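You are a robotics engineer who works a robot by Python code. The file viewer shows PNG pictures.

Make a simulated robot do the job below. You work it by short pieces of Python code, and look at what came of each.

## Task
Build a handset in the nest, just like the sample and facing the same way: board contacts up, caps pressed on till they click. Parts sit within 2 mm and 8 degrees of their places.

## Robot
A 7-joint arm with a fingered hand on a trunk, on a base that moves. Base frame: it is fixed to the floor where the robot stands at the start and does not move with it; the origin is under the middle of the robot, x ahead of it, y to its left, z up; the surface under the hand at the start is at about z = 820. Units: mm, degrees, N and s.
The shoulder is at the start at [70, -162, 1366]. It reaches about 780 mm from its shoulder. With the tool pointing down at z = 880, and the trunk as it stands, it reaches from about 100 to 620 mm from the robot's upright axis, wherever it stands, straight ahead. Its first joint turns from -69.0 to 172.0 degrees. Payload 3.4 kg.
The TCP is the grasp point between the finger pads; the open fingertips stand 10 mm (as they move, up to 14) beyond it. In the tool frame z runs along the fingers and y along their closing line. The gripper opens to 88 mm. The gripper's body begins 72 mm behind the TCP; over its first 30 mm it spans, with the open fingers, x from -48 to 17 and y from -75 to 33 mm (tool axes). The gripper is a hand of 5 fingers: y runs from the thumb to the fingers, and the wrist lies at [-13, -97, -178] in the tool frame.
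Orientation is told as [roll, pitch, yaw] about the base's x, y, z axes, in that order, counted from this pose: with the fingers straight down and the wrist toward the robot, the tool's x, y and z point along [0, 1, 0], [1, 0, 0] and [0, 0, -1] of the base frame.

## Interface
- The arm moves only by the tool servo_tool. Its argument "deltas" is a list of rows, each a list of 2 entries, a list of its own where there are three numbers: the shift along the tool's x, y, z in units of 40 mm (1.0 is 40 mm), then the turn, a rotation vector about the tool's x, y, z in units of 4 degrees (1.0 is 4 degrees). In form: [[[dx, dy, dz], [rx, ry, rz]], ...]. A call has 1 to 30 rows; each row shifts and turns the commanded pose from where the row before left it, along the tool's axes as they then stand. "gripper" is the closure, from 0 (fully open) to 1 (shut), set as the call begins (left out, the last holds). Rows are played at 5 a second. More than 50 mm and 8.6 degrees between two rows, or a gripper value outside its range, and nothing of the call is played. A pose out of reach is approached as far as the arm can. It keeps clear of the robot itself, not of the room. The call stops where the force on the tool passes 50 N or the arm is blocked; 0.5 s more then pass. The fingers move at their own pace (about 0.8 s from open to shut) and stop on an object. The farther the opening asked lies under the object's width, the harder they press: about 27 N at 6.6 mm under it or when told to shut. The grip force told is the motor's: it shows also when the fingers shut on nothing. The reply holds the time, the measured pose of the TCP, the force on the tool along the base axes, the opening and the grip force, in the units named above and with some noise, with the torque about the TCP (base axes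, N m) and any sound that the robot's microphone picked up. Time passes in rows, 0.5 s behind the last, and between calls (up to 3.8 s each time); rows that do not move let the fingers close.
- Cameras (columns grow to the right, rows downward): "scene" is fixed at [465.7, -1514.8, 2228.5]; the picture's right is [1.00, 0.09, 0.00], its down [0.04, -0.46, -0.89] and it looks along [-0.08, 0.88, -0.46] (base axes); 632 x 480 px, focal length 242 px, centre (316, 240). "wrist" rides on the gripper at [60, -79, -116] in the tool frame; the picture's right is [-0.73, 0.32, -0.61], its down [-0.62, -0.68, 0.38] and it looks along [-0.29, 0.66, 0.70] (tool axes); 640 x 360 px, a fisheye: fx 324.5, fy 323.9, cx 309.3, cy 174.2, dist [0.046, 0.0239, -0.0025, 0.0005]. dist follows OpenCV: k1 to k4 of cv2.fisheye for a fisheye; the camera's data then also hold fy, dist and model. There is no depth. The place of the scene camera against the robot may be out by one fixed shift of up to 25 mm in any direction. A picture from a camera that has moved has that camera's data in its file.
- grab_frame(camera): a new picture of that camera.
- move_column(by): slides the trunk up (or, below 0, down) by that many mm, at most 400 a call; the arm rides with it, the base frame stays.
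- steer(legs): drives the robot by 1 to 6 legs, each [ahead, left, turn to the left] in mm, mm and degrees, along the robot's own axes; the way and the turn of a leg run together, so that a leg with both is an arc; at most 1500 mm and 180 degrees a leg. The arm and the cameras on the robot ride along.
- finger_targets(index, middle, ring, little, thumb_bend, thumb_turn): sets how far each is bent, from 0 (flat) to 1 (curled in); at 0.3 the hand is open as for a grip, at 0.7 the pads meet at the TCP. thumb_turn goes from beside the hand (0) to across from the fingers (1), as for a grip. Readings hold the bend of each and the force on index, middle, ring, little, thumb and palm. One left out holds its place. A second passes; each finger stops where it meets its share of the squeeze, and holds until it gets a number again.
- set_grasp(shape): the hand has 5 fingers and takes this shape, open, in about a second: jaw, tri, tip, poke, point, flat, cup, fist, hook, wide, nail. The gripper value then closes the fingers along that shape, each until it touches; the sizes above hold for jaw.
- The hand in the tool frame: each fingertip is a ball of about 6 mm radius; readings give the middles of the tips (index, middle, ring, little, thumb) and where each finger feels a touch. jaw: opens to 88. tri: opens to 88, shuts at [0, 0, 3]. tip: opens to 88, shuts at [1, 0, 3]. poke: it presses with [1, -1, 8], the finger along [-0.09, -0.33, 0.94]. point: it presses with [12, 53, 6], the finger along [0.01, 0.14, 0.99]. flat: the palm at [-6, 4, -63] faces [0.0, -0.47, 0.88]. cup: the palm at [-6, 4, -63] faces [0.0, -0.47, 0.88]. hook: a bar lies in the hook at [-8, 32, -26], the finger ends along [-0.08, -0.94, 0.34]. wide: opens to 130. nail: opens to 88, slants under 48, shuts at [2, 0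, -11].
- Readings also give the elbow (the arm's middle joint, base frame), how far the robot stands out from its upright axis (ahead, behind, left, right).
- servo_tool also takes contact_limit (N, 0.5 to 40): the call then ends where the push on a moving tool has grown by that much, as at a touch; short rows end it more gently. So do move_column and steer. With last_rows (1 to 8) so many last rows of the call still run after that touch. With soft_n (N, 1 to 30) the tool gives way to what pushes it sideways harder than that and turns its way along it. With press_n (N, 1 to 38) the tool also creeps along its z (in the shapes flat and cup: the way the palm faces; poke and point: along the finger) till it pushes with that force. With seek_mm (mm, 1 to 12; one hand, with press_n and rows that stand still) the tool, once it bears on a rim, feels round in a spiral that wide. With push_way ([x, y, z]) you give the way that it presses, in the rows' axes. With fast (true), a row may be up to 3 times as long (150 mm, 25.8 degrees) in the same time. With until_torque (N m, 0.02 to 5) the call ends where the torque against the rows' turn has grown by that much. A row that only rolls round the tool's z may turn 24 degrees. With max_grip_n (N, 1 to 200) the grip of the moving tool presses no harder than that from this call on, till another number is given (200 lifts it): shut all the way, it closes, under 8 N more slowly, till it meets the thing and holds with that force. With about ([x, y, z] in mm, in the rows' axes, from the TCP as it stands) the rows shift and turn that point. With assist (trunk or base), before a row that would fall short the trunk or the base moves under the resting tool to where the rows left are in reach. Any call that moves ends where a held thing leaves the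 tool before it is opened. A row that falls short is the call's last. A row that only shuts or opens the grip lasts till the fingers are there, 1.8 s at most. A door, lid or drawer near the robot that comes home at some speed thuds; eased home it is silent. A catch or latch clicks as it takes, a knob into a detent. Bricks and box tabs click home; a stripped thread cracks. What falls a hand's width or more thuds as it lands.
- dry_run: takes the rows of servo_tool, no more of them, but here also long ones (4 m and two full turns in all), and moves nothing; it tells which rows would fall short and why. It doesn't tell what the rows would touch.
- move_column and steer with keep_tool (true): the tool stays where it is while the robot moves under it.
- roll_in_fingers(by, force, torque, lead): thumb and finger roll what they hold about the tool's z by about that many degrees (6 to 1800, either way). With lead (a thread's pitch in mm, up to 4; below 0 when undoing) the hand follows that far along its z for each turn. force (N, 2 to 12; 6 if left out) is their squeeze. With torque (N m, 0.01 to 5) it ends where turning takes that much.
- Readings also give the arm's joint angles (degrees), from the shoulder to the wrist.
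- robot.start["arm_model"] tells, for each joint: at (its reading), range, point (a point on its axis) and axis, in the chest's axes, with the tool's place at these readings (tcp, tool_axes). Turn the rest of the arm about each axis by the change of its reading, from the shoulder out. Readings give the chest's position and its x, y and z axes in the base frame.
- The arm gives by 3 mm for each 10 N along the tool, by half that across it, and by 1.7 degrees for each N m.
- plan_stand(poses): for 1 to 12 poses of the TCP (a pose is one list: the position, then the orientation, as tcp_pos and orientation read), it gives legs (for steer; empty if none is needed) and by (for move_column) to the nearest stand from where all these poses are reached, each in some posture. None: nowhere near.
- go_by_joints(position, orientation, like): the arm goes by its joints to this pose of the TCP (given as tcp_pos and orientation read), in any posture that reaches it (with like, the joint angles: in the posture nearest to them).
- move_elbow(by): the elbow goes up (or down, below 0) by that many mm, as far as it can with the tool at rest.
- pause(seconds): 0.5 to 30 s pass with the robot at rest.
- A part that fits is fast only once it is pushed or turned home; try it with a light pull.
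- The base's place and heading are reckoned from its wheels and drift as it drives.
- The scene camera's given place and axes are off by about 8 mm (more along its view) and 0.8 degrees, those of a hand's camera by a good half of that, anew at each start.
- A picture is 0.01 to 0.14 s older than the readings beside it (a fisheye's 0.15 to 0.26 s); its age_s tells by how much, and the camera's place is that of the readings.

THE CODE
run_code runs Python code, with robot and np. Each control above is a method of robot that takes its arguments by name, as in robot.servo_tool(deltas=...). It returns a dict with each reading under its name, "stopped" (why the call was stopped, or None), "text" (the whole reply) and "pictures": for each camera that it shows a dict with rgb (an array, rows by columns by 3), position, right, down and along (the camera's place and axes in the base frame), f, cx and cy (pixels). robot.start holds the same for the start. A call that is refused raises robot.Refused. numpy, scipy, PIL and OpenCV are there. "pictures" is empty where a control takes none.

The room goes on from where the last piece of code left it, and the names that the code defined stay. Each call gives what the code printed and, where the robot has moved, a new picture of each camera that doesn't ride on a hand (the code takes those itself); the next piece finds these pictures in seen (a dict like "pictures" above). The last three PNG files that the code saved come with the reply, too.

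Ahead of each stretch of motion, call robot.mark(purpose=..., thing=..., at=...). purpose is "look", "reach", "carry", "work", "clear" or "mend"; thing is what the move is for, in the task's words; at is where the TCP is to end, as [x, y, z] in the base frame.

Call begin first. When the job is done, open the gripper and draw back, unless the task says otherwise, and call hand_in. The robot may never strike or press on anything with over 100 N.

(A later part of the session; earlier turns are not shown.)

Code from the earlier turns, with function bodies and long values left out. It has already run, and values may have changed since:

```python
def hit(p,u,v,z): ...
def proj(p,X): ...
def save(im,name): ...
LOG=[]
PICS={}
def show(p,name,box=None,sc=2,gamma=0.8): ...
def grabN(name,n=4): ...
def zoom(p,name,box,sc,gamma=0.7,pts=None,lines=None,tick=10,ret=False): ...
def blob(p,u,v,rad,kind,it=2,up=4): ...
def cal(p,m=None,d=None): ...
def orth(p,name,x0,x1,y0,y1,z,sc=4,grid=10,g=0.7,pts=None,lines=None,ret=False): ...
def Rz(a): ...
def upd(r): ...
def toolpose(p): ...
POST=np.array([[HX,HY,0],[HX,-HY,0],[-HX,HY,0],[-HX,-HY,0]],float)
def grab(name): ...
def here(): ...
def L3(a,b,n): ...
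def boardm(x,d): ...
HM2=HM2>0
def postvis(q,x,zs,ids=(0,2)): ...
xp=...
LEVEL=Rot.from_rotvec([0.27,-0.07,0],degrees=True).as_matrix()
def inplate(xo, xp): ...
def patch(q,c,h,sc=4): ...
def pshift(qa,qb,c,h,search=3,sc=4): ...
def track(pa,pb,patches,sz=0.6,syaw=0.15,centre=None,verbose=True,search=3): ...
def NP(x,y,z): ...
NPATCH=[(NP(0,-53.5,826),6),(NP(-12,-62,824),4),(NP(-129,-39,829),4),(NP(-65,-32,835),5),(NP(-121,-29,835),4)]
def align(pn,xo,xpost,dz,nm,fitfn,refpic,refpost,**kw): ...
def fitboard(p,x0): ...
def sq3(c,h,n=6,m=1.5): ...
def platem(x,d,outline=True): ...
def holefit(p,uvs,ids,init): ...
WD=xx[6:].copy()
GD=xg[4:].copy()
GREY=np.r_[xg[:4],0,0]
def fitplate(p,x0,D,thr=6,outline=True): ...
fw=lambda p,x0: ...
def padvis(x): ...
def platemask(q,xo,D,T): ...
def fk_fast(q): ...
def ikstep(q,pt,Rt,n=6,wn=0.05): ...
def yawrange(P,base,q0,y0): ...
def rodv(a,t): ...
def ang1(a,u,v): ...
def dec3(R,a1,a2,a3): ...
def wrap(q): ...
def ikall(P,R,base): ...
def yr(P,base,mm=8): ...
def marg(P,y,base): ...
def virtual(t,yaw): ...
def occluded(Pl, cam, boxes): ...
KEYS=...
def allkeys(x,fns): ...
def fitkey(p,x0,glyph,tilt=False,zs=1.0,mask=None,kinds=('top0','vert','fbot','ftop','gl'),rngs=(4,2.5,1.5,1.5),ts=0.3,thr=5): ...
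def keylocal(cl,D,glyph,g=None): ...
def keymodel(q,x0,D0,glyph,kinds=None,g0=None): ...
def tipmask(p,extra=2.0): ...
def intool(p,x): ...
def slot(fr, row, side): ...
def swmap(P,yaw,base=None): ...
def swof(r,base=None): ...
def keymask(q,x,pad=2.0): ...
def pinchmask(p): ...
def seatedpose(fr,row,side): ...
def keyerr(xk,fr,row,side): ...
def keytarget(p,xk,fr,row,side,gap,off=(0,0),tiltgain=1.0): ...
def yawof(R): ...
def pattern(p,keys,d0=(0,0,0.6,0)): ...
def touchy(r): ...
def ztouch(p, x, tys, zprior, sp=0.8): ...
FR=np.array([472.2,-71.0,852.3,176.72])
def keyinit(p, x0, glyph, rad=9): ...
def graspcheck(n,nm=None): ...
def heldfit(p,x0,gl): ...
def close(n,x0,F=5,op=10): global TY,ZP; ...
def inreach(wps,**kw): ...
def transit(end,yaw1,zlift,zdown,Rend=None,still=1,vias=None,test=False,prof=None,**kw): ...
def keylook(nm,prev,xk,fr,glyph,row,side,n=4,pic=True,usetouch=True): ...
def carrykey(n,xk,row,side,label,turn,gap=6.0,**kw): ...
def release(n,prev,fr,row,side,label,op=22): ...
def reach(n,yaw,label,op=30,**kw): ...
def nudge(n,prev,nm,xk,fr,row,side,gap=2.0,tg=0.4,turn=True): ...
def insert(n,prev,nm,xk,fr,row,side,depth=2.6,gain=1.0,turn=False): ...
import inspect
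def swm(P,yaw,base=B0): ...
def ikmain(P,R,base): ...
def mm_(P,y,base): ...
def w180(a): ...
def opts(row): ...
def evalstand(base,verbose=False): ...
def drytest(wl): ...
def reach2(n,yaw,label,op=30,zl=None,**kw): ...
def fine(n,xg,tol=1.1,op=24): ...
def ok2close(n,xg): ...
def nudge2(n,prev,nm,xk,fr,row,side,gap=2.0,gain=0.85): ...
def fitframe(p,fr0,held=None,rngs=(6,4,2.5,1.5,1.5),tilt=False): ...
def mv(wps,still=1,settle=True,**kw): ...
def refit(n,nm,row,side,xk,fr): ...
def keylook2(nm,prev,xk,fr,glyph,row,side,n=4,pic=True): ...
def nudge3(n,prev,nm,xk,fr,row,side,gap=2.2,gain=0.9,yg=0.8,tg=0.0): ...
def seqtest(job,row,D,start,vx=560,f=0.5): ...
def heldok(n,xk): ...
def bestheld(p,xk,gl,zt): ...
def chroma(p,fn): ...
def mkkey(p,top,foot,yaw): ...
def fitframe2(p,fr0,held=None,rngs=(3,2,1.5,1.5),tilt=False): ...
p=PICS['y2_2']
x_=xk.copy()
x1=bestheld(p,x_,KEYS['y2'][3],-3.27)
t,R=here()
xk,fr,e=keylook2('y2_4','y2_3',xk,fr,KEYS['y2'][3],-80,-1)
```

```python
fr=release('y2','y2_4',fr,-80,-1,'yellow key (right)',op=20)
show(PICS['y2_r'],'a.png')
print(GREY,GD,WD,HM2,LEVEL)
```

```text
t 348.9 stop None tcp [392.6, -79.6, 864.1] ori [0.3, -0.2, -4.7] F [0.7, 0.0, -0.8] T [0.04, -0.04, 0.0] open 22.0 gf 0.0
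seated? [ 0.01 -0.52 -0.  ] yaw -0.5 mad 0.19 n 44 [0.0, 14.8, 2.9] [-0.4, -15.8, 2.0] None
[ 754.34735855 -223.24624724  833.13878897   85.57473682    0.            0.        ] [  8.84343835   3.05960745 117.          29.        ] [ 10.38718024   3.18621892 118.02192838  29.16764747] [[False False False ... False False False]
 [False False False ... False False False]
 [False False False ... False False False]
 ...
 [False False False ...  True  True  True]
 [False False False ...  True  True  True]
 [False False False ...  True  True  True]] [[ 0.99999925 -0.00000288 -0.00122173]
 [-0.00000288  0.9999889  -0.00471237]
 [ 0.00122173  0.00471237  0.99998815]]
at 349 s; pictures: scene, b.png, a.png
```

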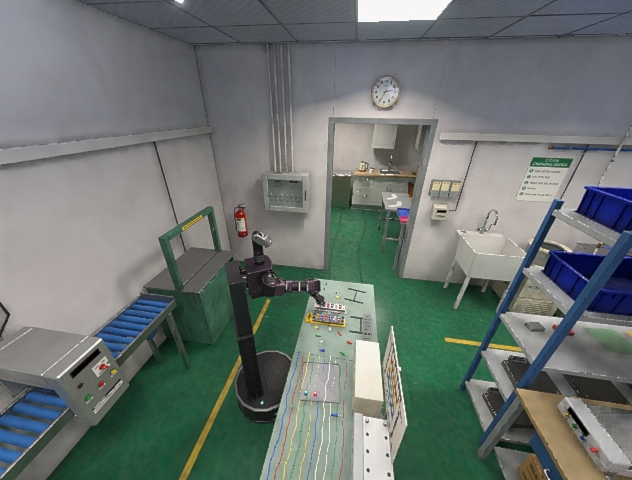

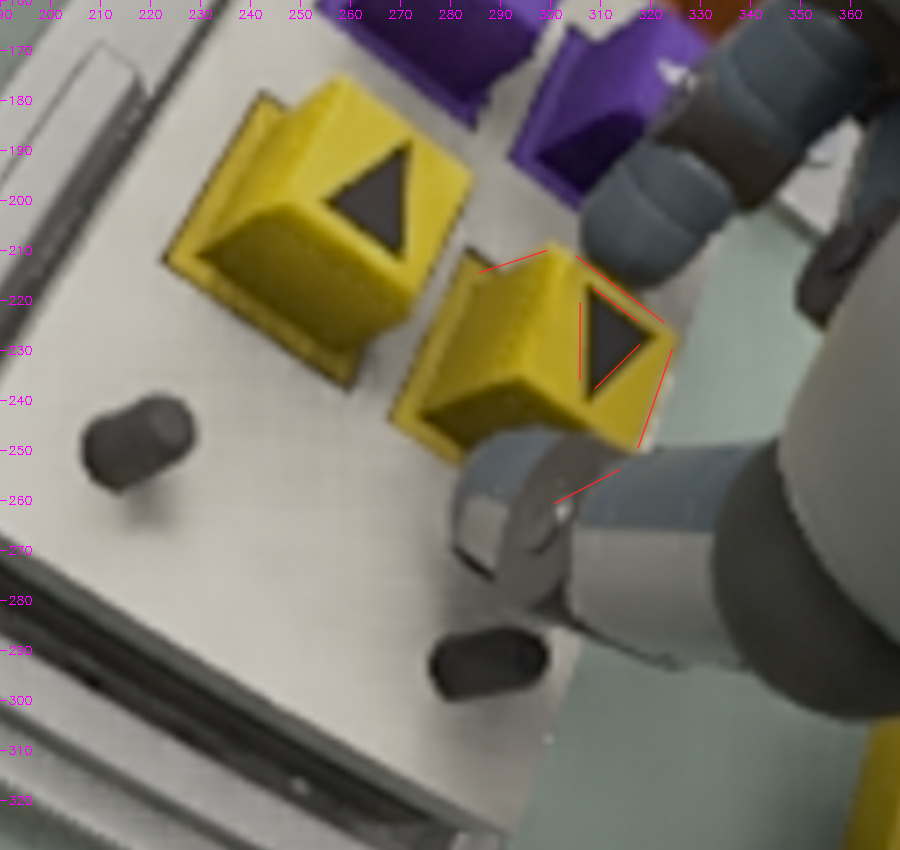

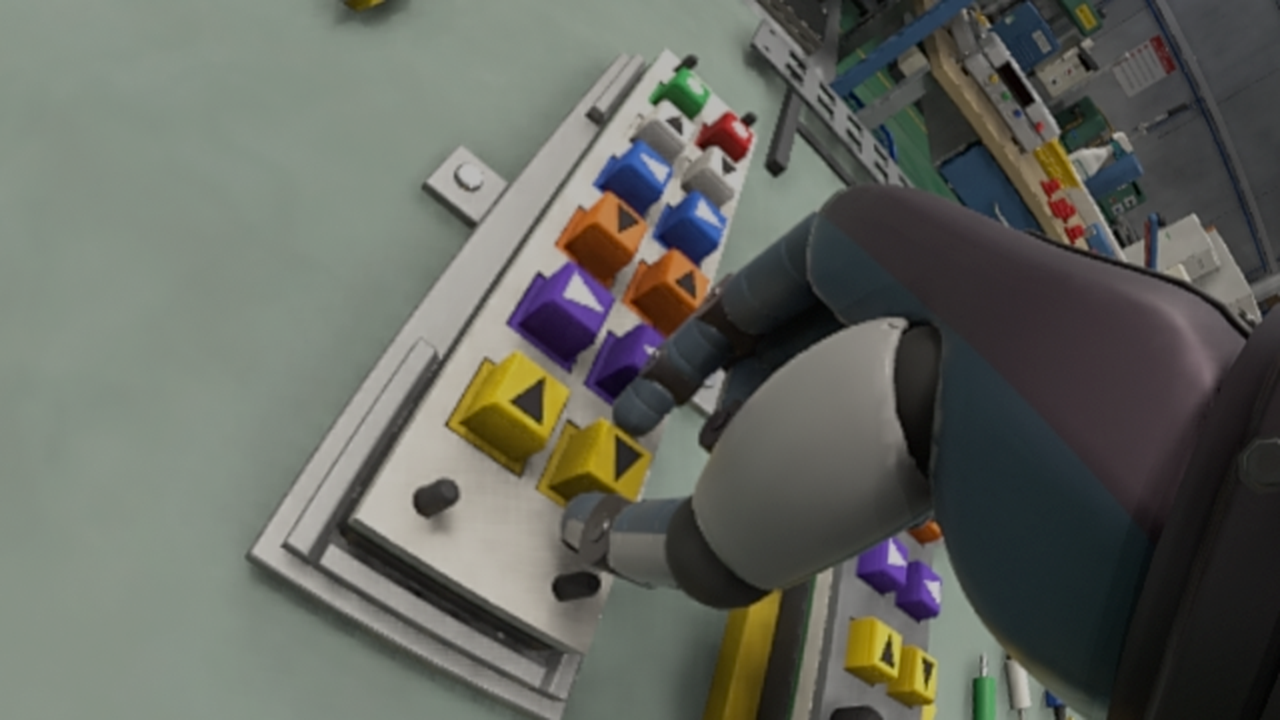

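```python
for k,v in PICS.items():
    if not ('_' in k): 
        t,R=toolpose(v);print(k,t.round(0),round(yawof(R)),end=' | ')
```

```text
w0 [ 327. -521. 1108.] 0 | a1 [ 367. -289. 1000.] 0 | a2 [ 385. -128. 1001.] 5 | a3 [ 489.   40. 1008.] 20 | a3b [ 489.   40. 1008.] 20 | a4 [ 488.   39. 1008.] 20 | b1 [728.  95. 896.] -14 | b2 [726.  91. 853.] -14 | b3 [726.  93. 851.] -14 | b4 [710.  96. 840.] -15 | b5 [711.  95. 841.] -15 | c1 [475. -68. 871.] 86 | c2 [475. -71. 849.] 88 | c3 [475. -71. 850.] 88 | c4 [478. -70. 844.] 87 | c5 [477. -69. 841.] 87 | d1 [640. 116. 866.] -14 | d2 [639. 113. 835.] -14 | d3 [641. 113. 833.] -14 | e1 [475. -71. 881.] 86 | e2 [475. -72. 868.] 87 | e3 [476. -73. 868.] 87 | e4 [475. -72. 859.] 87 | e5 [476. -71. 850.] 87 | e6 [476. -73. 847.] 87 | f1 [ 666. -213.  869.] -4 | f2 [ 665. -217.  836.] -5 | f3 [ 665. -217.  836.] -5 | g1 [476. -72. 882.] 87 | g2 [476. -71. 871.] 87 | g3 [476. -70. 862.] 87 | g4 [476. -70. 854.] 87 | g5 [476. -71. 854.] 87 | h1 [ 386. -756.  934.] -15 | k1 [ 394. -692.  862.] -31 | k2 [ 393. -693.  841.] -31 | k3 [ 393. -693.  841.] -31 | k4 [552. -88. 891.] -4 | k5 [551. -89. 871.] -4 | k6 [553. -90. 867.] -5 | k7 [553. -90. 868.] -5 | m1 [ 479. -668.  890.] -5 |
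at 349 s; pictures: none, as the robot has not moved
```

```python
ims=[orth(PICS['f1'],'x',700,810,-360,-90,833.1,sc=4,ret=True),orth(PICS['f2'],'x',700,810,-360,-90,833.1,sc=4,ret=True)]
save(np.vstack(ims),'a.png')
ims=[orth(PICS[k],'x',320,600,-270,-150,868,sc=4,ret=True) for k in ('w0','a1')]+[orth(PICS['y2_1'],'x',330,610,-130,-10,866,sc=4,ret=True)]
save(np.hstack(ims),'b.png')
show(PICS['a1'],'c.png')
```

```text
at 349 s; pictures: a.png, b.png, c.png
```

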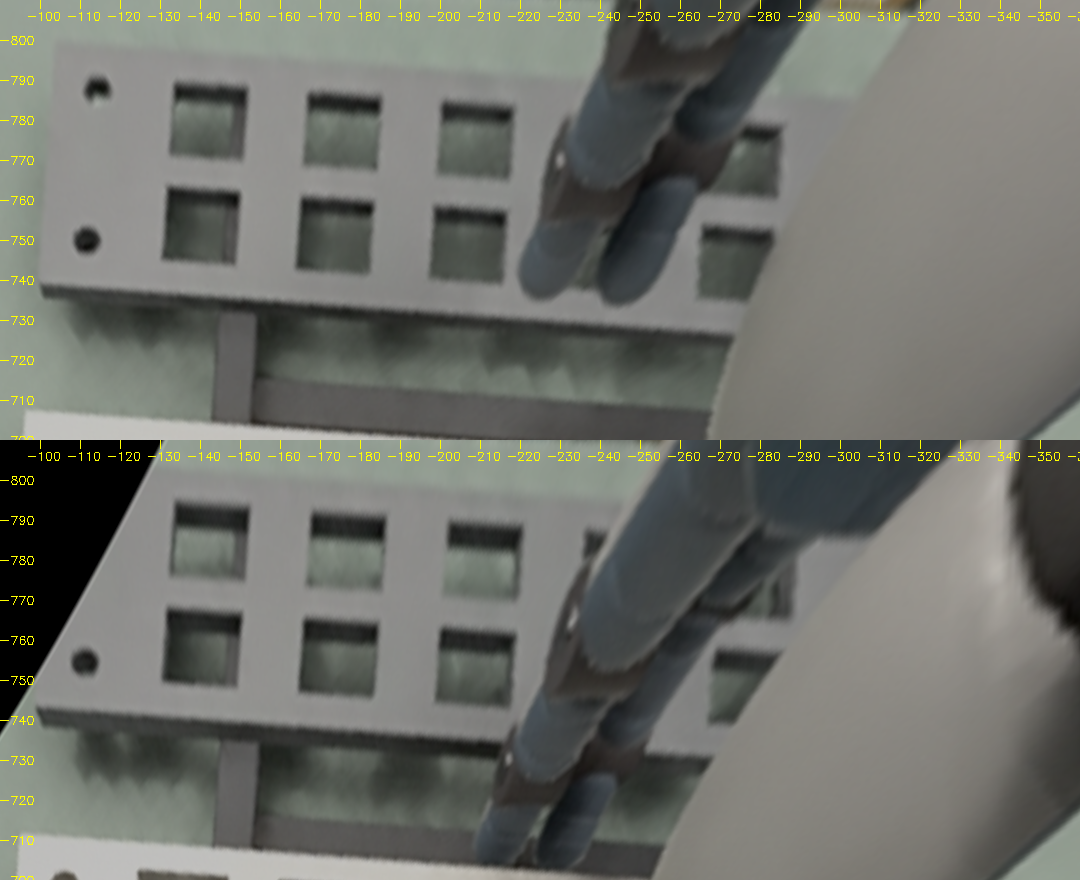

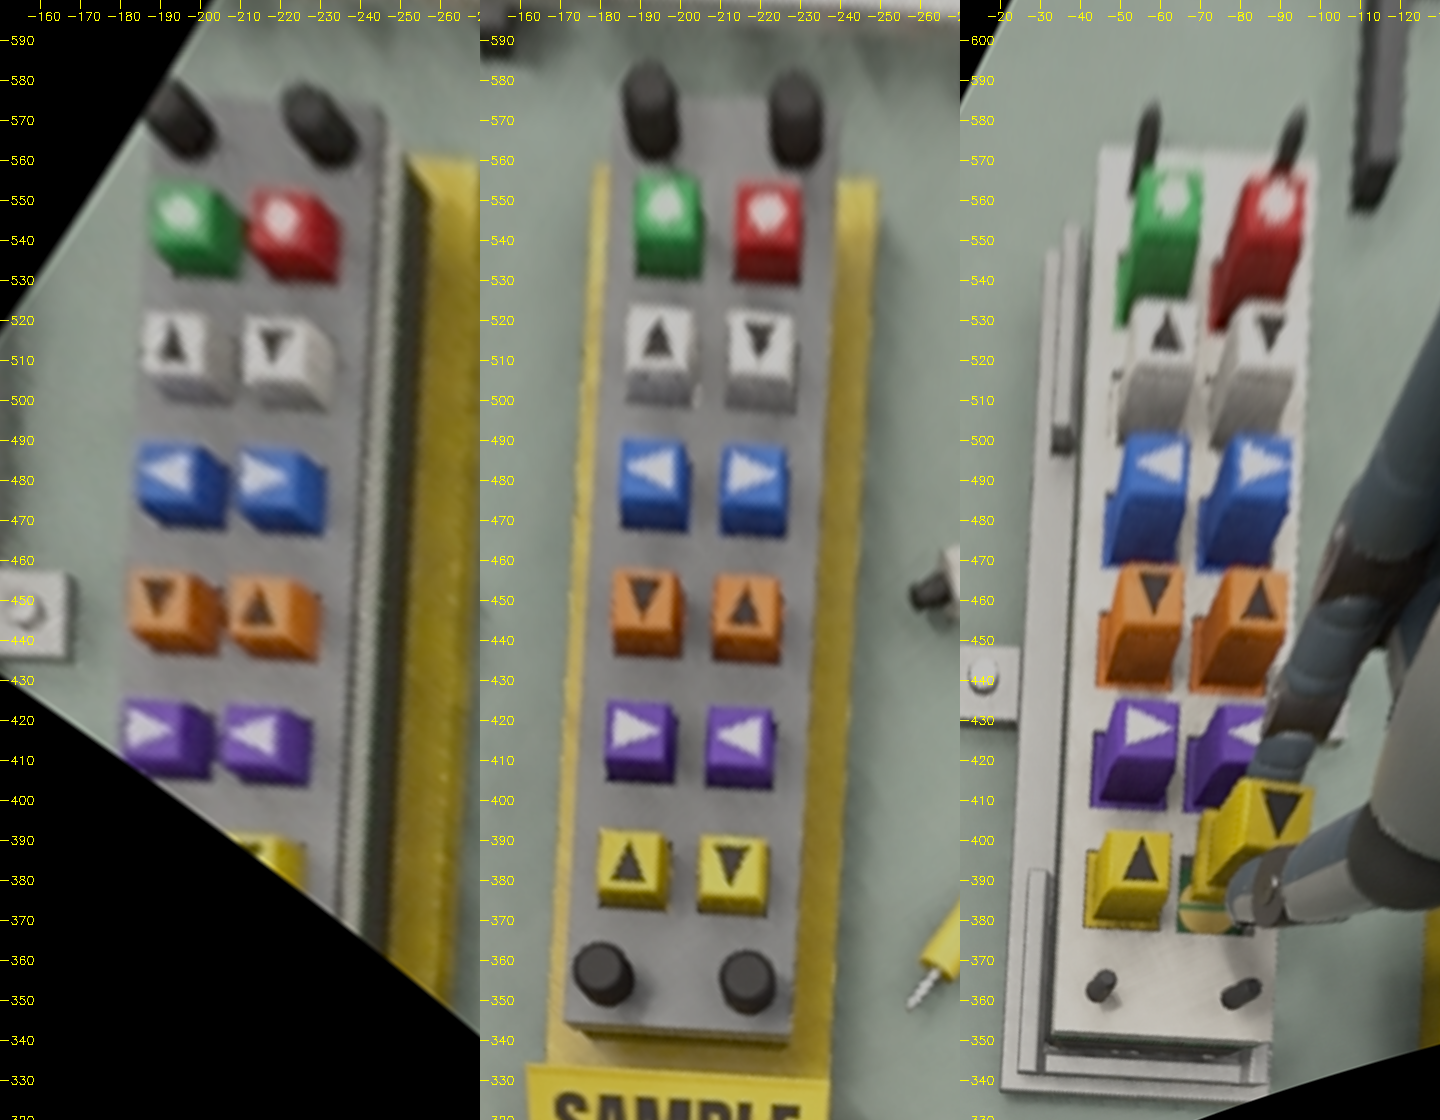

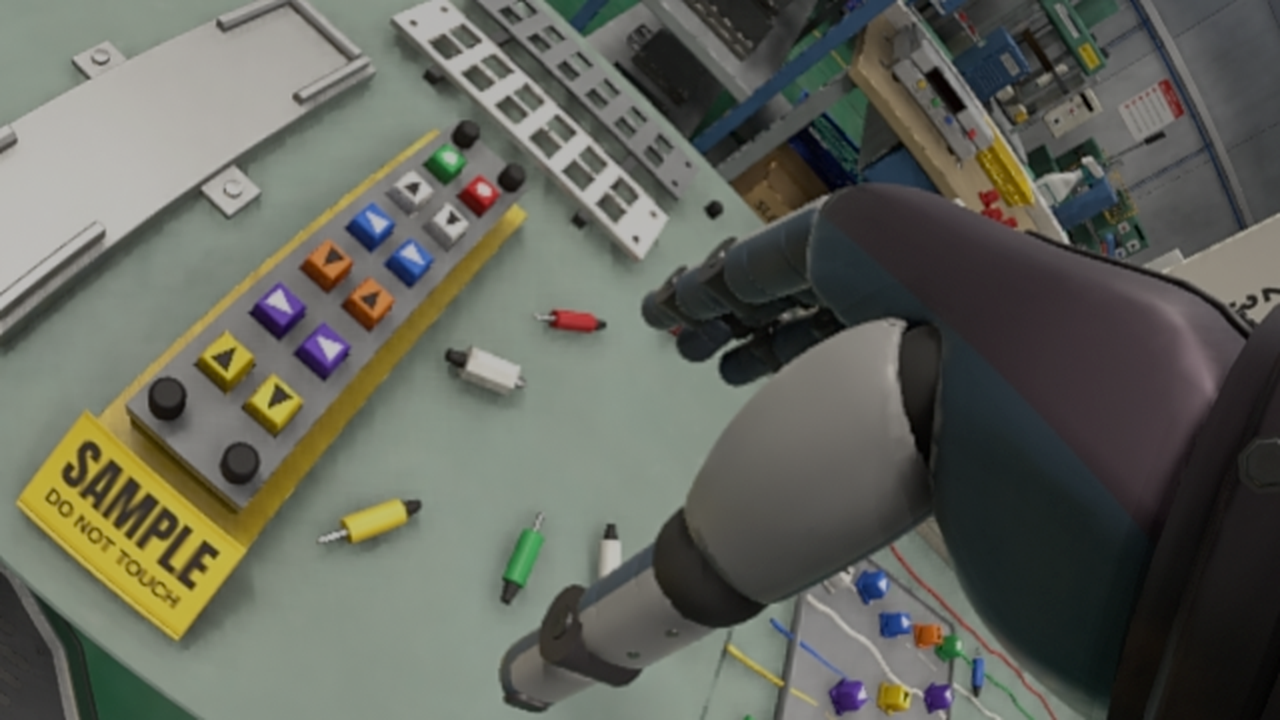

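```python
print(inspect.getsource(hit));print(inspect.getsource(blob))
q=cal(PICS['w2_up'])
for u in [(548/2,263/2),(442/2,121/2),(507/2,86/2)]:
    print(hit(q,u,827.5).round(1))
zoom(PICS['w2_up'],'a.png',(200,20,300,160),8,gamma=0.6)
for k in ('f1','f2','a1','a2','w0'):
    q=cal(PICS[k]);u=proj(q,np.array([757,-373,827.]));print(k,u)
```

```text
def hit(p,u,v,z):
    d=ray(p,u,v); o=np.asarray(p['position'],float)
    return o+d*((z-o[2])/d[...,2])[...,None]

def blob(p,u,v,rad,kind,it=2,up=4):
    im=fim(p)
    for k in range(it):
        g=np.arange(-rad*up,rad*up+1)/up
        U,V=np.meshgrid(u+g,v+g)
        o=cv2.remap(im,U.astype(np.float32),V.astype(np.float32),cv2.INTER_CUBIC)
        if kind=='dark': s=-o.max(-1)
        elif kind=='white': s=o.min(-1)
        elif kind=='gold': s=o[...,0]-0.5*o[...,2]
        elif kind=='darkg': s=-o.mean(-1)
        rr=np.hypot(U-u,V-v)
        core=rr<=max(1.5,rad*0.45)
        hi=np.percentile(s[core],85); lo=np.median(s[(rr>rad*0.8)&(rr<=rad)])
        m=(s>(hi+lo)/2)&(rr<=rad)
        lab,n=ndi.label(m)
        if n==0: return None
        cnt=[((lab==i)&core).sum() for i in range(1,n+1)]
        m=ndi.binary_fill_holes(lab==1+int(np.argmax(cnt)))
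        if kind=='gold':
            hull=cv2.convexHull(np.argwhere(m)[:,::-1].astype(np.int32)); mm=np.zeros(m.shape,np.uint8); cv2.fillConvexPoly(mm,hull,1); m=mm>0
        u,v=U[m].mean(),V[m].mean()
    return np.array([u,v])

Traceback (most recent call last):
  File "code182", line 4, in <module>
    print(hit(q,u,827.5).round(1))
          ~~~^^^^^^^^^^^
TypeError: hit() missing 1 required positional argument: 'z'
at 349 s; pictures: none, as the robot has not moved
```

```python
q=cal(PICS['w2_up'])
for u in [(548/2,263/2),(442/2,121/2),(507/2,86/2)]:
    print(hit(q,u[0],u[1],827.5).round(1))
zoom(PICS['w2_up'],'a.png',(200,20,300,160),8,gamma=0.6)
for k in ('f1','f2','a1','a2','a3','w0','d1','b1','k4','c1','e1','g1'):
    q=cal(PICS[k]);print(k,[proj(q,np.array(c)).round(0).tolist() for c in ([757,-373,827.],[520,119,827.],[412,156,827.],[415,235,827.])])
zoom(PICS['a1'],'b.png',(55,170,155,260),9,gamma=0.6)
```

```text
[518.8 114.8 827.5]
[413.  152.4 827.5]
[425.9 226.5 827.5]
f1 [[438.0, 245.0], [-385.0, 80.0], [-549.0, 209.0], [-561.0, 109.0]]
f2 [[466.0, 230.0], [-445.0, 33.0], [-629.0, 181.0], [-626.0, 74.0]]
a1 [[357.0, 102.0], [11.0, -50.0], [-89.0, -32.0], [-115.0, -64.0]]
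a2 [[422.0, 186.0], [105.0, 28.0], [-1.0, 48.0], [-36.0, 1.0]]
a3 [[465.0, 353.0], [163.0, 190.0], [37.0, 214.0], [1.0, 134.0]]
w0 [[236.0, 40.0], [-43.0, -69.0], [-115.0, -56.0], [-131.0, -78.0]]
d1 [[536.0, 269.0], [214.0, 486.0], [94.0, 696.0], [-119.0, 671.0]]
b1 [[521.0, 323.0], [125.0, 615.0], [31.0, 772.0], [-145.0, 751.0]]
k4 [[476.0, 221.0], [-78.0, 83.0], [-279.0, 194.0], [-330.0, 96.0]]
c1 [[431.0, 690.0], [370.0, 104.0], [298.0, 14.0], [320.0, -7.0]]
e1 [[423.0, 680.0], [363.0, 107.0], [292.0, 18.0], [315.0, -3.0]]
g1 [[420.0, 687.0], [364.0, 109.0], [294.0, 22.0], [317.0, 1.0]]
at 349 s; pictures: a.png, b.png
```

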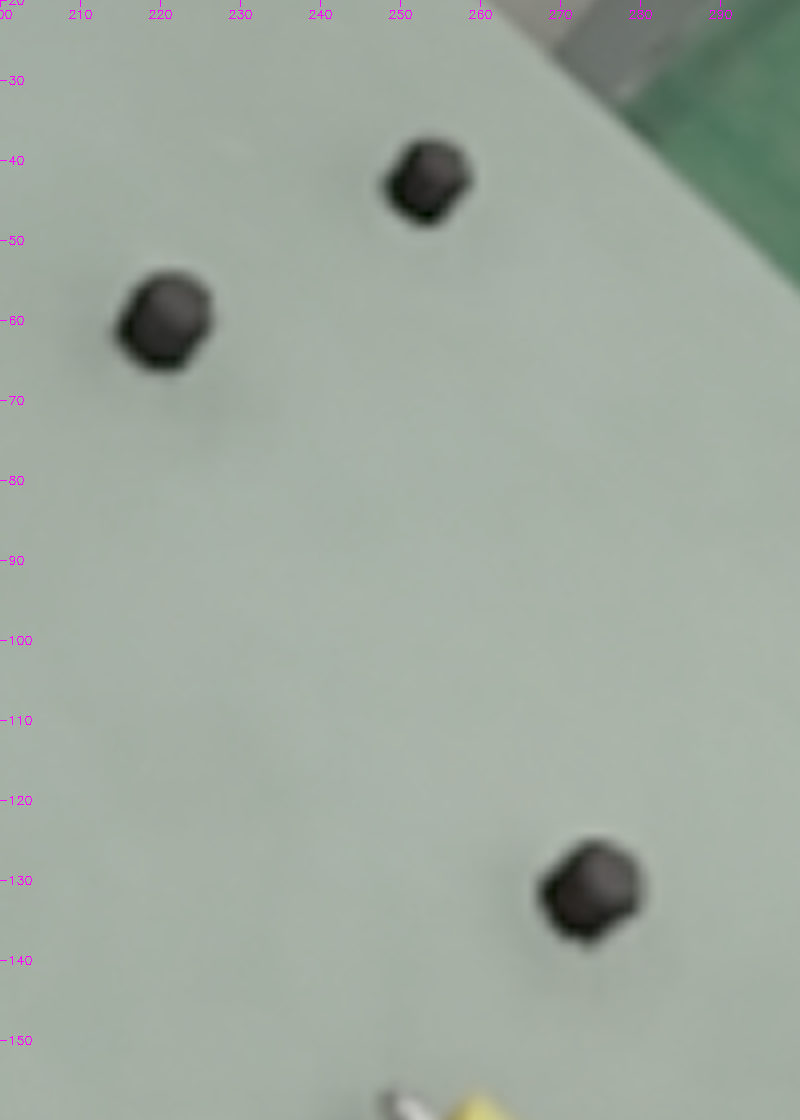

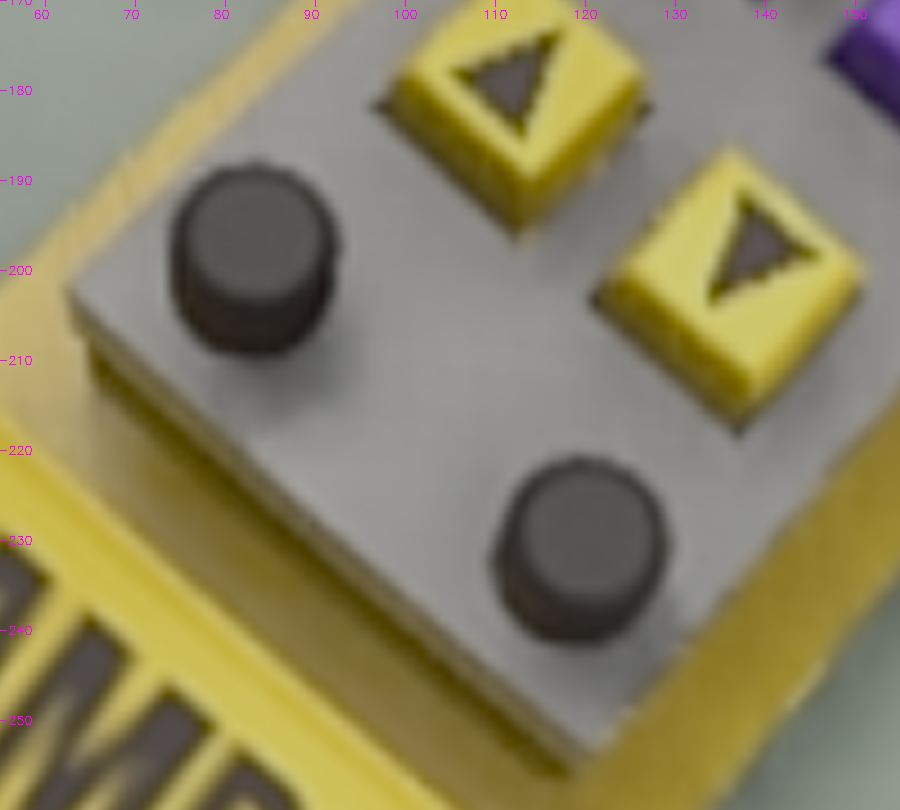

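```python
CAPS={'c1':[518.8,114.8],'c2':[413,152.4],'c3':[425.9,226.5],'c4':[753.5,-373]}
def postP(fr,i): return fr[:3]+Rz(fr[3]-180)@POST[i]
def stand2(base,verbose=False):
    o={}
    o['cov']=min(marg([751,-223,833],-4.4,base),marg([751,-223,890],-4.4,base))
    o['nest']=min(marg([472,-71,855],86.7,base),marg([472,-71,900],86.7,base))
    o['posts']=min(marg(postP(FR,i)+[0,0,15],86.7,base) for i in range(4))
    for n,c in CAPS.items():
        ys=(-40,-20,0,20) if n=='c4' else (40,60,87)
        ms=[marg(np.r_[c,832],y,base) for y in ys];o[n]=max(ms)
        if verbose: print(n,dict(zip(ys,np.round(ms))))
    return o
RES=[]
for y in (-200,-130,-65,0,60):
    for h in (15,30,45,60):
        for z in (1150,1190,1240):
            base=(round(-4+0.055*y),y,h,z);o=stand2(base);RES.append((round(min(o.values())),base,{k:round(v) for k,v in o.items()}))
RES.sort(key=lambda z:-z[0])
for r in RES[:14]: print(r)
print(stand2((-22,-332,27.9,1313),True));print(stand2((-22,-332,27.9,1186),True));print(stand2((-4,0,45,1186),True))
```

```text
(18, (-15, -200, 30, 1190), {'cov': 31, 'nest': 39, 'posts': 18, 'c1': 40, 'c2': 36, 'c3': 18, 'c4': 29})
(17, (-15, -200, 45, 1240), {'cov': 36, 'nest': 36, 'posts': 17, 'c1': 51, 'c2': 50, 'c3': 39, 'c4': 24})
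(14, (-15, -200, 30, 1150), {'cov': 34, 'nest': 37, 'posts': 14, 'c1': 42, 'c2': 38, 'c3': 21, 'c4': 39})
(13, (-15, -200, 60, 1240), {'cov': 44, 'nest': 31, 'posts': 13, 'c1': 55, 'c2': 52, 'c3': 52, 'c4': 25})
(10, (-15, -200, 45, 1190), {'cov': 37, 'nest': 31, 'posts': 10, 'c1': 49, 'c2': 46, 'c3': 43, 'c4': 42})
(8, (-11, -130, 30, 1150), {'cov': 36, 'nest': 31, 'posts': 8, 'c1': 45, 'c2': 43, 'c3': 37, 'c4': 33})
(7, (-11, -130, 45, 1190), {'cov': 41, 'nest': 27, 'posts': 7, 'c1': 49, 'c2': 43, 'c3': 47, 'c4': 32})
(6, (-15, -200, 45, 1150), {'cov': 37, 'nest': 28, 'posts': 6, 'c1': 46, 'c2': 44, 'c3': 45, 'c4': 47})
(6, (-15, -200, 60, 1190), {'cov': 41, 'nest': 26, 'posts': 6, 'c1': 52, 'c2': 46, 'c3': 49, 'c4': 43})
(5, (-11, -130, 60, 1190), {'cov': 52, 'nest': 24, 'posts': 5, 'c1': 52, 'c2': 34, 'c3': 47, 'c4': 26})
(2, (-15, -200, 60, 1150), {'cov': 44, 'nest': 23, 'posts': 2, 'c1': 48, 'c2': 42, 'c3': 45, 'c4': 50})
(2, (-11, -130, 45, 1150), {'cov': 37, 'nest': 24, 'posts': 2, 'c1': 46, 'c2': 38, 'c3': 45, 'c4': 42})
(2, (-8, -65, 45, 1150), {'cov': 38, 'nest': 24, 'posts': 2, 'c1': 48, 'c2': 28, 'c3': 42, 'c4': 21})
(0, (-11, -130, 60, 1150), {'cov': 47, 'nest': 21, 'posts': 0, 'c1': 48, 'c2': 29, 'c3': 44, 'c4': 37})
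c1 {40: np.int64(-99), 60: np.int64(-99), 87: np.int64(-99)}
c2 {40: np.int64(-99), 60: np.int64(-99), 87: np.int64(-99)}
c3 {40: np.int64(-99), 60: np.int64(-99), 87: np.int64(-99)}
c4 {-40: np.int64(-99), -20: np.int64(-99), 0: np.int64(-99), 20: np.int64(-99)}
{'cov': -99, 'nest': np.float64(40.39625781890919), 'posts': -99, 'c1': -99, 'c2': -99, 'c3': -99, 'c4': -99}
c1 {40: np.int64(-99), 60: np.int64(-99), 87: np.int64(-99)}
c2 {40: np.int64(-99), 60: np.int64(-99), 87: np.int64(-99)}
c3 {40: np.int64(-99), 60: np.int64(-99), 87: np.int64(-99)}
c4 {-40: np.int64(-99), -20: np.int64(-99), 0: np.int64(-99), 20: np.int64(-99)}
{'cov': -99, 'nest': np.float64(43.6843210608952), 'posts': np.float64(23.874116511805624), 'c1': -99, 'c2': -99, 'c3': -99, 'c4': -99}
c1 {40: np.float64(30.0), 60: np.float64(35.0), 87: np.float64(45.0)}
c2 {40: np.float64(14.0), 60: np.float64(17.0), 87: np.float64(24.0)}
c3 {40: np.float64(18.0), 60: np.float64(28.0), 87: np.float64(35.0)}
c4 {-40: np.int64(-99), -20: np.int64(-99), 0: np.int64(-99), 20: np.int64(-99)}
{'cov': np.float64(40.90702973685242), 'nest': np.float64(28.73489228474898), 'posts': np.float64(8.170704759126238), 'c1': np.float64(45.37496885648795), 'c2': np.float64(24.14994383501437), 'c3': np.float64(34.90095480192264), 'c4': -99}
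at 349 s; pictures: none, as the robot has not moved
```

```python
RES=[]
for y in (-250,-225,-200,-175):
  for dx in (0,-30):
    for h in (28,36,44):
        for z in (1190,1220,1250):
            base=(round(-4+0.055*y)+dx,y,h,z);o=stand2(base);RES.append((round(min(o.values())),base,{k:round(v) for k,v in o.items()}))
RES.sort(key=lambda z:-z[0])
for r in RES[:10]: print(r)
print(NPATCH);print('xp',xp if 'xp' in globals() else None, NP if 'NP' in globals() else None)
show(PICS['g1'],'a.png');show(PICS['g3'],'b.png');show(PICS['f3'],'c.png')
for L in LOG:
    if 60<L['time']<85 and L.get('shape')=='tri': print(L['time'],L['tcp_pos'],L['orientation'],L['opening'],L['gripper_force'],L['fingertips'],L.get('touch'),L['force'])
```

```text
(20, (-16, -225, 44, 1250), {'cov': 27, 'nest': 39, 'posts': 21, 'c1': 50, 'c2': 48, 'c3': 30, 'c4': 20})
(19, (-18, -250, 44, 1220), {'cov': 35, 'nest': 39, 'posts': 19, 'c1': 47, 'c2': 45, 'c3': 25, 'c4': 36})
(18, (-16, -225, 36, 1220), {'cov': 27, 'nest': 41, 'posts': 21, 'c1': 42, 'c2': 38, 'c3': 18, 'c4': 27})
(18, (-15, -200, 36, 1220), {'cov': 32, 'nest': 38, 'posts': 18, 'c1': 47, 'c2': 43, 'c3': 26, 'c4': 25})
(17, (-16, -225, 36, 1190), {'cov': 36, 'nest': 38, 'posts': 17, 'c1': 44, 'c2': 40, 'c3': 22, 'c4': 38})
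(17, (-16, -225, 44, 1220), {'cov': 39, 'nest': 36, 'posts': 17, 'c1': 49, 'c2': 48, 'c3': 33, 'c4': 35})
(16, (-18, -250, 44, 1190), {'cov': 35, 'nest': 36, 'posts': 16, 'c1': 47, 'c2': 47, 'c3': 28, 'c4': 43})
(16, (-14, -175, 28, 1190), {'cov': 31, 'nest': 38, 'posts': 16, 'c1': 42, 'c2': 39, 'c3': 22, 'c4': 22})
(16, (-14, -175, 36, 1220), {'cov': 35, 'nest': 36, 'posts': 16, 'c1': 49, 'c2': 48, 'c3': 32, 'c4': 20})
(15, (-15, -200, 28, 1190), {'cov': 26, 'nest': 40, 'posts': 19, 'c1': 37, 'c2': 34, 'c3': 15, 'c4': 24})
[([np.float64(472.72032455766316), np.float64(-124.61128718885053), np.float64(826.0)], 6), ([np.float64(460.2509285291385), np.float64(-132.40642430655495), np.float64(824.0)], 4), ([np.float64(344.76890860536724), np.float64(-102.70957137016293), np.float64(829.0)], 4), ([np.float64(409.06573305738203), np.float64(-99.40527637927704), np.float64(835.0)], 5), ([np.float64(353.33128340787516), np.float64(-93.18666541969918), np.float64(835.0)], 4)]
xp [475.856852   -71.38320311 844.59255822 176.69744627] <function NP at 0x7fa16123f1a0>
60.9 [475.3, -71.9, 868.3] [0.5, -0.4, 86.9] 52.9 10.1 [[8.0, 33.2, 4.2], [-8.0, 32.3, 2.7], [-20.9, -2.7, -54.6], [-31.1, -5.1, -58.9], [1.0, -32.2, 3.5]] [[8.0, 30.4, 2.8], [-8.3, 28.8, 2.6], None, None, [0.5, -27.5, 3.3]] [0.0, -0.4, -0.8]
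61.9 [476.1, -72.9, 867.7] [0.5, 0.1, 87.4] 53.5 9.8 [[8.0, 33.2, 4.2], [-8.0, 32.3, 2.7], [-20.9, -2.7, -54.6], [-31.1, -5.1, -58.9], [0.2, -32.4, 2.7]] [[7.8, 30.1, 3.9], [-7.5, 28.9, 2.4], None, None, [0.4, -28.0, 3.0]] [0.4, -0.4, -0.8]
62.9 [475.1, -72.2, 859.4] [1.0, 0.1, 87.4] 53.3 9.7 [[8.0, 33.2, 4.2], [-8.0, 32.3, 2.7], [-20.9, -2.7, -54.6], [-31.1, -5.1, -58.9], [0.2, -32.4, 2.7]] [[8.2, 30.2, 4.0], [-8.3, 28.5, 3.5], None, None, [0.6, -28.1, 2.6]] [0.1, 0.0, -0.3]
64.5 [476.2, -71.1, 849.6] [1.0, 0.1, 87.4] 53.5 10.3 [[8.0, 33.2, 4.2], [-8.0, 32.3, 2.7], [-20.9, -2.7, -54.6], [-31.1, -5.1, -58.9], [1.3, -32.1, 2.8]] [[7.8, 29.4, 3.7], [-7.6, 28.7, 3.3], None, None, [1.0, -28.2, 2.0]] [-0.5, -0.4, -0.5]
65.1 [476.7, -71.4, 847.7] [1.0, 0.1, 87.4] 52.4 10.3 [[8.0, 33.2, 4.2], [-7.6, 33.2, 2.8], [-20.9, -2.7, -54.6], [-31.1, -5.1, -58.9], [1.1, -32.4, 2.3]] [[7.3, 30.0, 4.4], [-6.9, 30.3, 3.2], None, None, [1.2, -28.0, 2.6]] [-0.1, 0.8, 1.2]
66.6 [476.2, -73.4, 847.3] [1.0, 0.1, 87.4] 71.3 0.0 [[7.0, 41.4, 4.0], [-7.7, 41.0, 3.3], [-20.3, -5.1, -46.8], [-30.2, -7.1, -51.5], [1.0, -42.0, 2.7]] None [0.1, 0.7, 0.1]
70.9 [666.5, -213.2, 868.8] [-0.1, 0.1, -3.9] 71.3 0.1 [[7.0, 41.4, 4.0], [-7.7, 41.0, 3.3], [-20.3, -5.1, -46.8], [-30.2, -7.1, -51.5], [1.0, -42.0, 2.7]] None [-0.6, 0.0, 0.4]
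72.4 [665.1, -217.2, 835.8] [0.0, -0.2, -4.5] 71.3 0.1 [[7.0, 41.4, 4.0], [-7.7, 41.0, 3.3], [-20.3, -5.1, -46.8], [-30.2, -7.1, -51.5], [1.0, -42.0, 2.7]] None [0.7, -0.2, -0.1]
74.2 [665.2, -217.3, 835.7] [0.0, -0.2, -4.5] 52.1 15.9 [[7.5, 31.8, 3.8], [-6.5, 31.8, 2.4], [-21.3, -5.2, -49.4], [-30.4, -5.9, -54.5], [-0.6, -32.7, 2.9]] [[7.1, 28.8, 3.2], [-6.7, 27.7, 3.1], None, None, [-0.5, -29.6, 2.9]] [1.0, -0.3, 0.3]
78.5 [475.9, -71.5, 882.0] [0.3, 0.0, 87.1] 51.0 16.1 [[7.5, 31.8, 3.8], [-6.5, 31.8, 2.4], [-21.0, -3.4, -54.9], [-30.6, -4.4, -58.6], [0.8, -32.7, 2.3]] [[6.9, 27.9, 2.9], [-6.5, 28.1, 2.6], None, None, [0.0, -29.9, 4.1]] [0.4, -0.6, -0.5]
80.0 [476.4, -71.1, 870.7] [1.0, -0.5, 86.6] 51.0 16.4 [[7.5, 31.8, 3.8], [-6.5, 31.8, 2.4], [-21.0, -3.4, -54.9], [-30.6, -4.4, -58.6], [0.8, -32.7, 2.3]] [[7.4, 27.8, 3.1], [-6.4, 28.0, 3.0], None, None, [-0.2, -30.0, 3.3]] [-0.2, 0.6, -0.9]
81.2 [476.0, -70.1, 861.7] [0.6, -0.7, 87.1] 51.0 16.1 [[7.5, 31.8, 3.8], [-6.5, 31.8, 2.4], [-21.0, -3.4, -54.9], [-30.6, -4.4, -58.6], [0.8, -32.7, 2.3]] [[7.3, 27.7, 3.2], [-6.4, 28.0, 2.9], None, None, [0.2, -30.3, 2.1]] [0.1, 0.6, -0.2]
82.7 [475.8, -70.4, 854.1] [0.5, -0.8, 87.1] 44.8 16.2 [[7.1, 29.0, 3.4], [-6.8, 28.6, 3.0], [-21.0, -3.4, -54.9], [-30.6, -4.4, -58.6], [0.3, -30.5, 2.1]] [[7.2, 29.7, 4.0], [-5.9, 27.7, 5.7], None, None, [-0.3, -28.7, 1.8]] [0.2, -0.2, 1.9]
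84.1 [475.6, -70.8, 853.6] [0.6, -0.7, 87.1] 70.5 0.2 [[6.9, 40.9, 3.7], [-7.5, 40.5, 3.1], [-20.7, -6.1, -46.9], [-31.2, -7.2, -51.4], [0.0, -41.8, 3.2]] None [-0.8, 0.3, -0.5]
at 349 s; pictures: a.png, b.png, c.png
```

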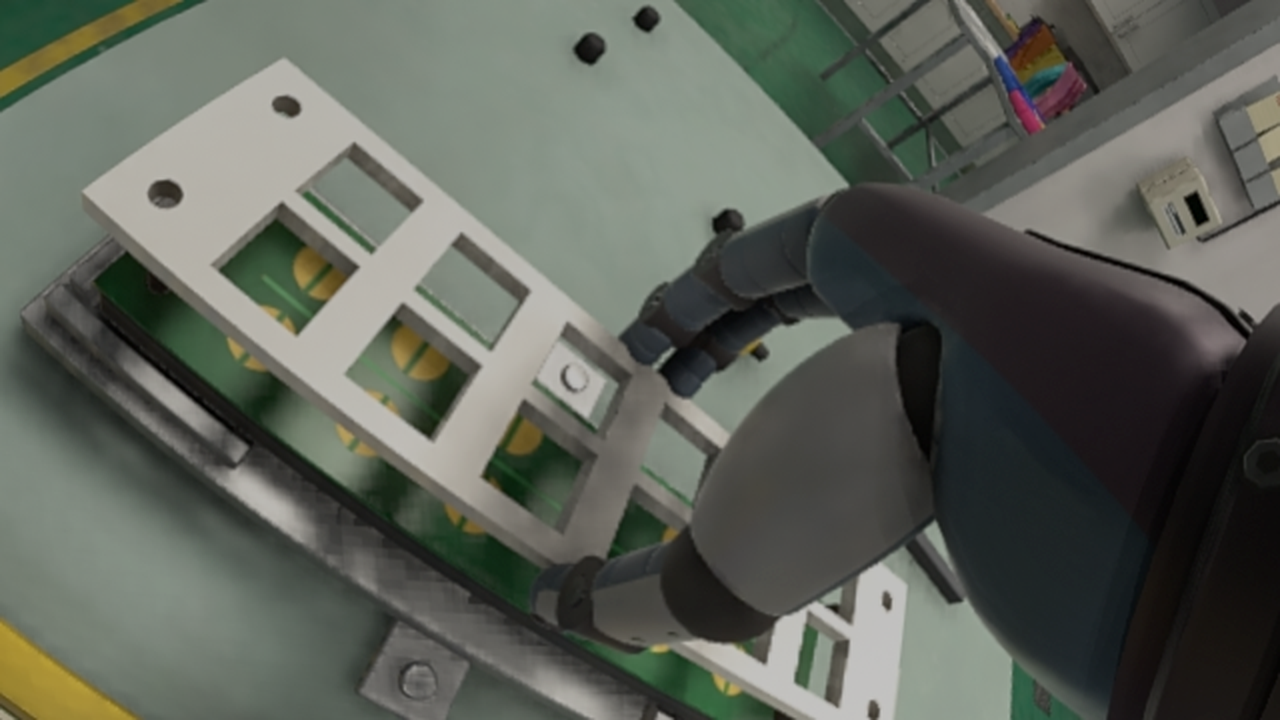

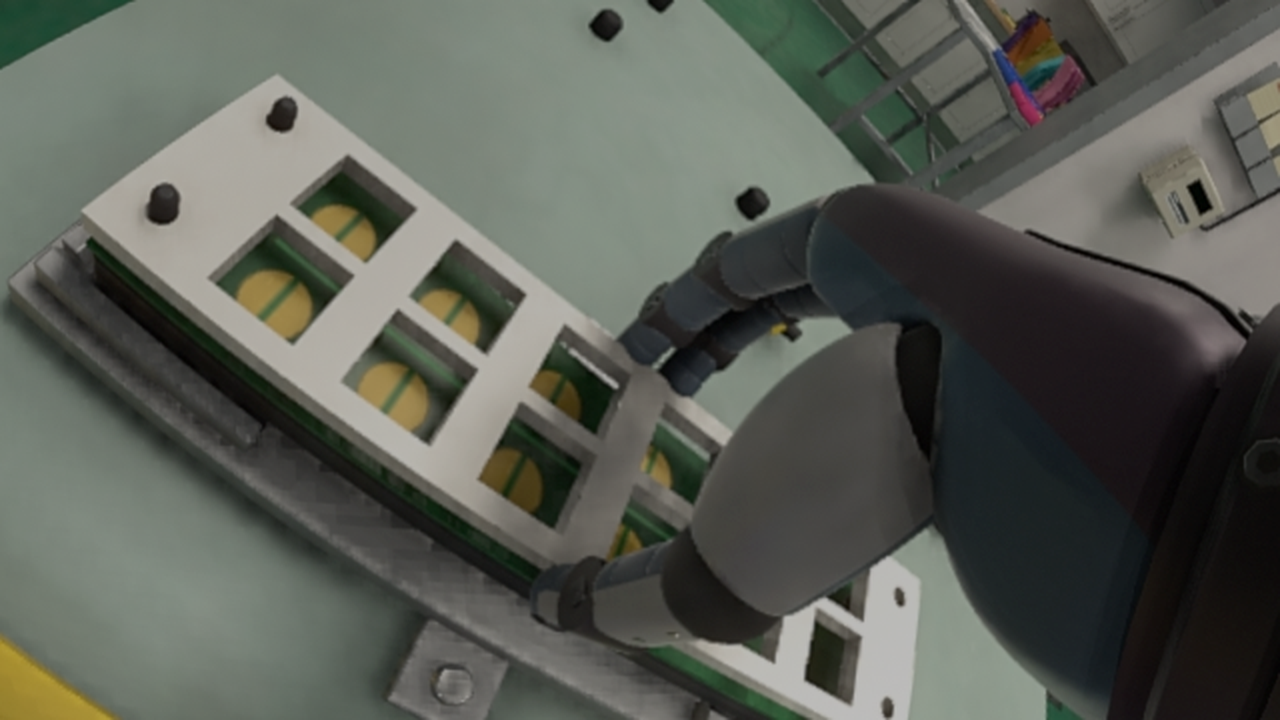

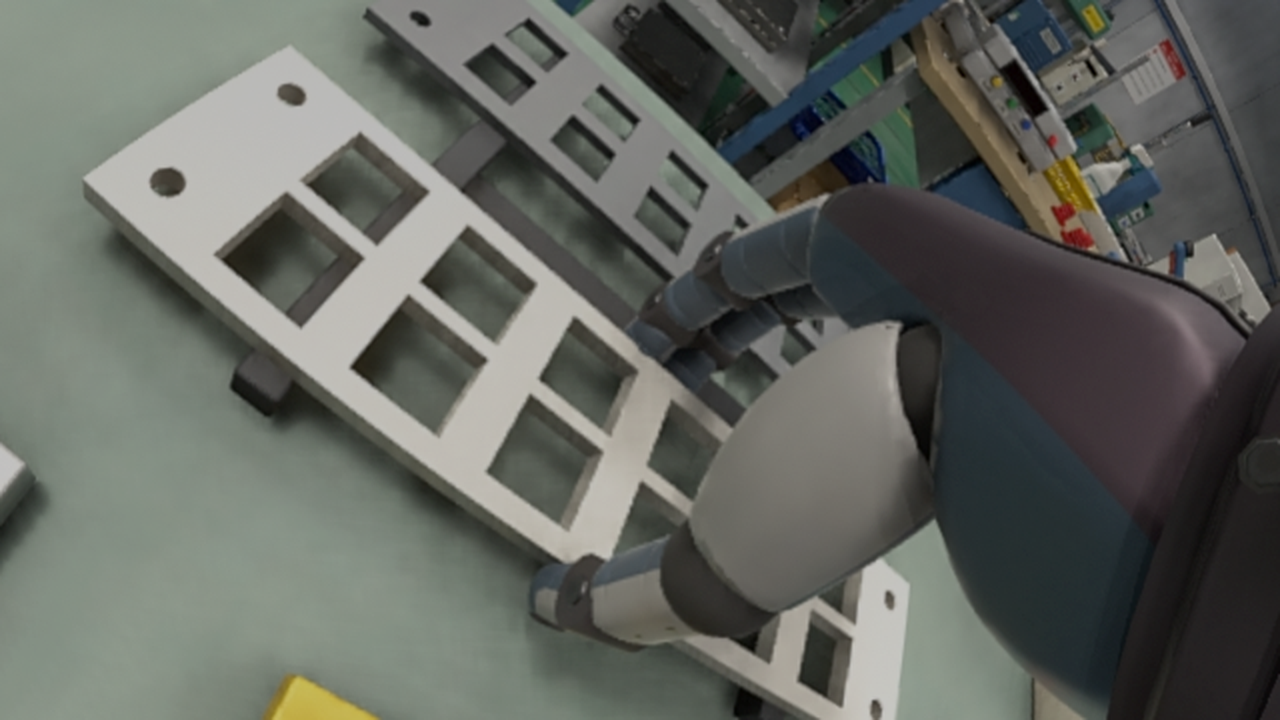

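```python
def eqv(wl,B1):
    out=[]
    for P,y in wl:
        Q=Rz(27.9-B1[2])@(np.array(P,float)-[B1[0],B1[1],0])+[-22,-332,1313-B1[3]]
        out.append((Q,y+27.9-B1[2]))
    return out
t,R=here()
pre=[([t[0],t[1],915],-4.5),([560,-135,930],-4.4)]
print(drytest(pre))
PP=[postP(FR,i) for i in range(4)];print(np.round(PP,1))
for B1 in [(-20,-240,44,1225),(-20,-240,44,1200),(-20,-220,40,1210)]:
    cov=[([560,-135,930],-4.4),([751,-223,890],-4.4),([751,-223,833],-4.4),([751,-223,900],-4.4),([472,-71,915],86.7),([472,-71,855],86.7),([472,-71,900],86.7)]
    print(B1,'cover',drytest(pre+eqv(cov,B1)))
    for n,i,y in (('c1',0,86.7),('c2',2,86.7),('c3',3,86.7),('c4',1,-5)):
        c=CAPS[n]
        seq=[([c[0],c[1],880],y),([c[0],c[1],830],y),([c[0],c[1],900],y),(PP[i]+[0,0,50],86.7),(PP[i]+[0,0,10],86.7),(PP[i]+[0,0,50],86.7)]
        print('  ',n,drytest(pre+eqv(cov+seq,B1)))
```

```text
('every row is in reach', 2)
[[580.1 -59.2 852.3]
 [578.  -95.1 852.3]
 [366.4 -46.9 852.3]
 [364.3 -82.8 852.3]]
(-20, -240, 44, 1225) cover ('every row is in reach', 11)
   c1 ('every row is in reach', 17)
   c2 ('every row is in reach', 17)
   c3 ('every row is in reach', 17)
   c4 ('every row is in reach', 21)
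(-20, -240, 44, 1200) cover ('every row is in reach', 11)
   c1 ('every row is in reach', 17)
   c2 ('every row is in reach', 17)
   c3 ('every row is in reach', 17)
   c4 ('every row is in reach', 21)
(-20, -220, 40, 1210) cover ('every row is in reach', 11)
   c1 ('every row is in reach', 17)
   c2 ('every row is in reach', 17)
   c3 ('every row is in reach', 17)
   c4 ('every row is in reach', 21)
at 349 s; pictures: scene
```

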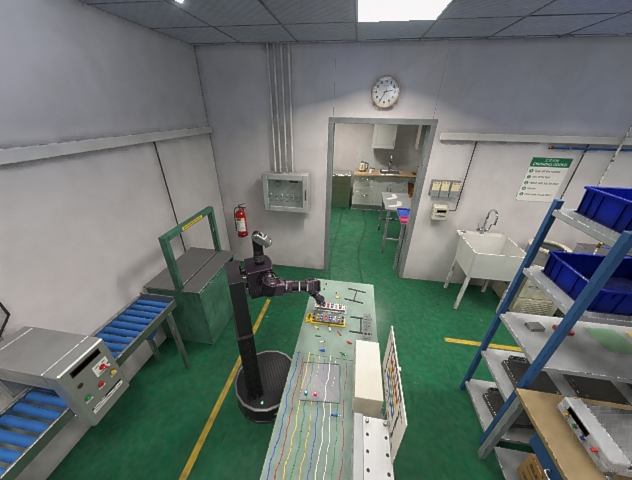

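```python
t,R=here()
robot.mark(purpose='reach',thing='cover',at=[751.0,-223.0,834.0])
r=mv([([t[0],t[1],915],-4.5),([545,-132,935],-4.4)],v=36,acc=12,blend=35,still=0,settle=False)
r=upd(robot.set_grasp(shape='tri'))
p0=grabN('v0',4)
d=Rz(-27.9)@np.array([9,92,0.])
r=upd(robot.steer(legs=[[float(d[0]),float(d[1]),16.1]],keep_tool=True))
print(r['robot x, y, heading'],r['chest position'],r['joint angles'],r['stands out'])
if not r['stopped']:
    r=upd(robot.move_column(by=float(1222-r['chest position'][2]),keep_tool=True))
    print(r['robot x, y, heading'],r['chest position'],r['joint angles'],r['elbow'])
r=upd(robot.pause(seconds=0.5))
p1=grabN('v1',4)
show(p0,'a.png');show(p1,'b.png')
```

```text
t 351.4 stop None tcp [547.1, -130.9, 934.3] ori [-0.2, 0.4, -4.3] F [0.2, 0.5, 0.6] T [-0.02, 0.02, 0.01] open 22.2 gf 0.1
   q [83.8, 14.6, -123.9, 73.1, 52.6, -62.9, 113.7]
t 352.3 stop None tcp [546.9, -130.8, 934.2] ori [-0.1, 0.4, -4.3] F [-0.3, 0.0, -0.7] T [-0.01, 0.0, 0.02] open 81.6 gf 0.0
t 355.5 stop None tcp [548.5, -134.2, 935.4] ori [0.1, 0.2, -4.3] F [0.7, 0.0, -0.6] T [0.0, -0.02, 0.0] open 81.5 gf 0.1
[-24.2, -239.7, 43.5] [-22.7, -240.2, 1313.4] [90.1, 51.9, -133.9, 101.8, 38.0, -63.4, 126.7] [532.0, 261.0, 261.0, 471.0]
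t 357.5 stop None tcp [548.1, -134.0, 935.8] ori [0.1, 0.1, -4.3] F [0.4, -0.2, -0.2] T [-0.01, 0.06, 0.0] open 81.5 gf 0.0
[-24.2, -239.8, 43.5] [-22.5, -240.3, 1224.1] [104.4, 58.0, -132.8, 111.6, 47.0, -71.1, 117.2] [437.6, -361.7, 1247.8]
t 358.1 stop None tcp [548.1, -133.9, 935.6] ori [0.1, 0.1, -4.3] F [-0.2, -0.3, -0.2] T [0.03, -0.02, 0.0] open 81.5 gf 0.0
at 358 s; pictures: scene, a.png, b.png
```

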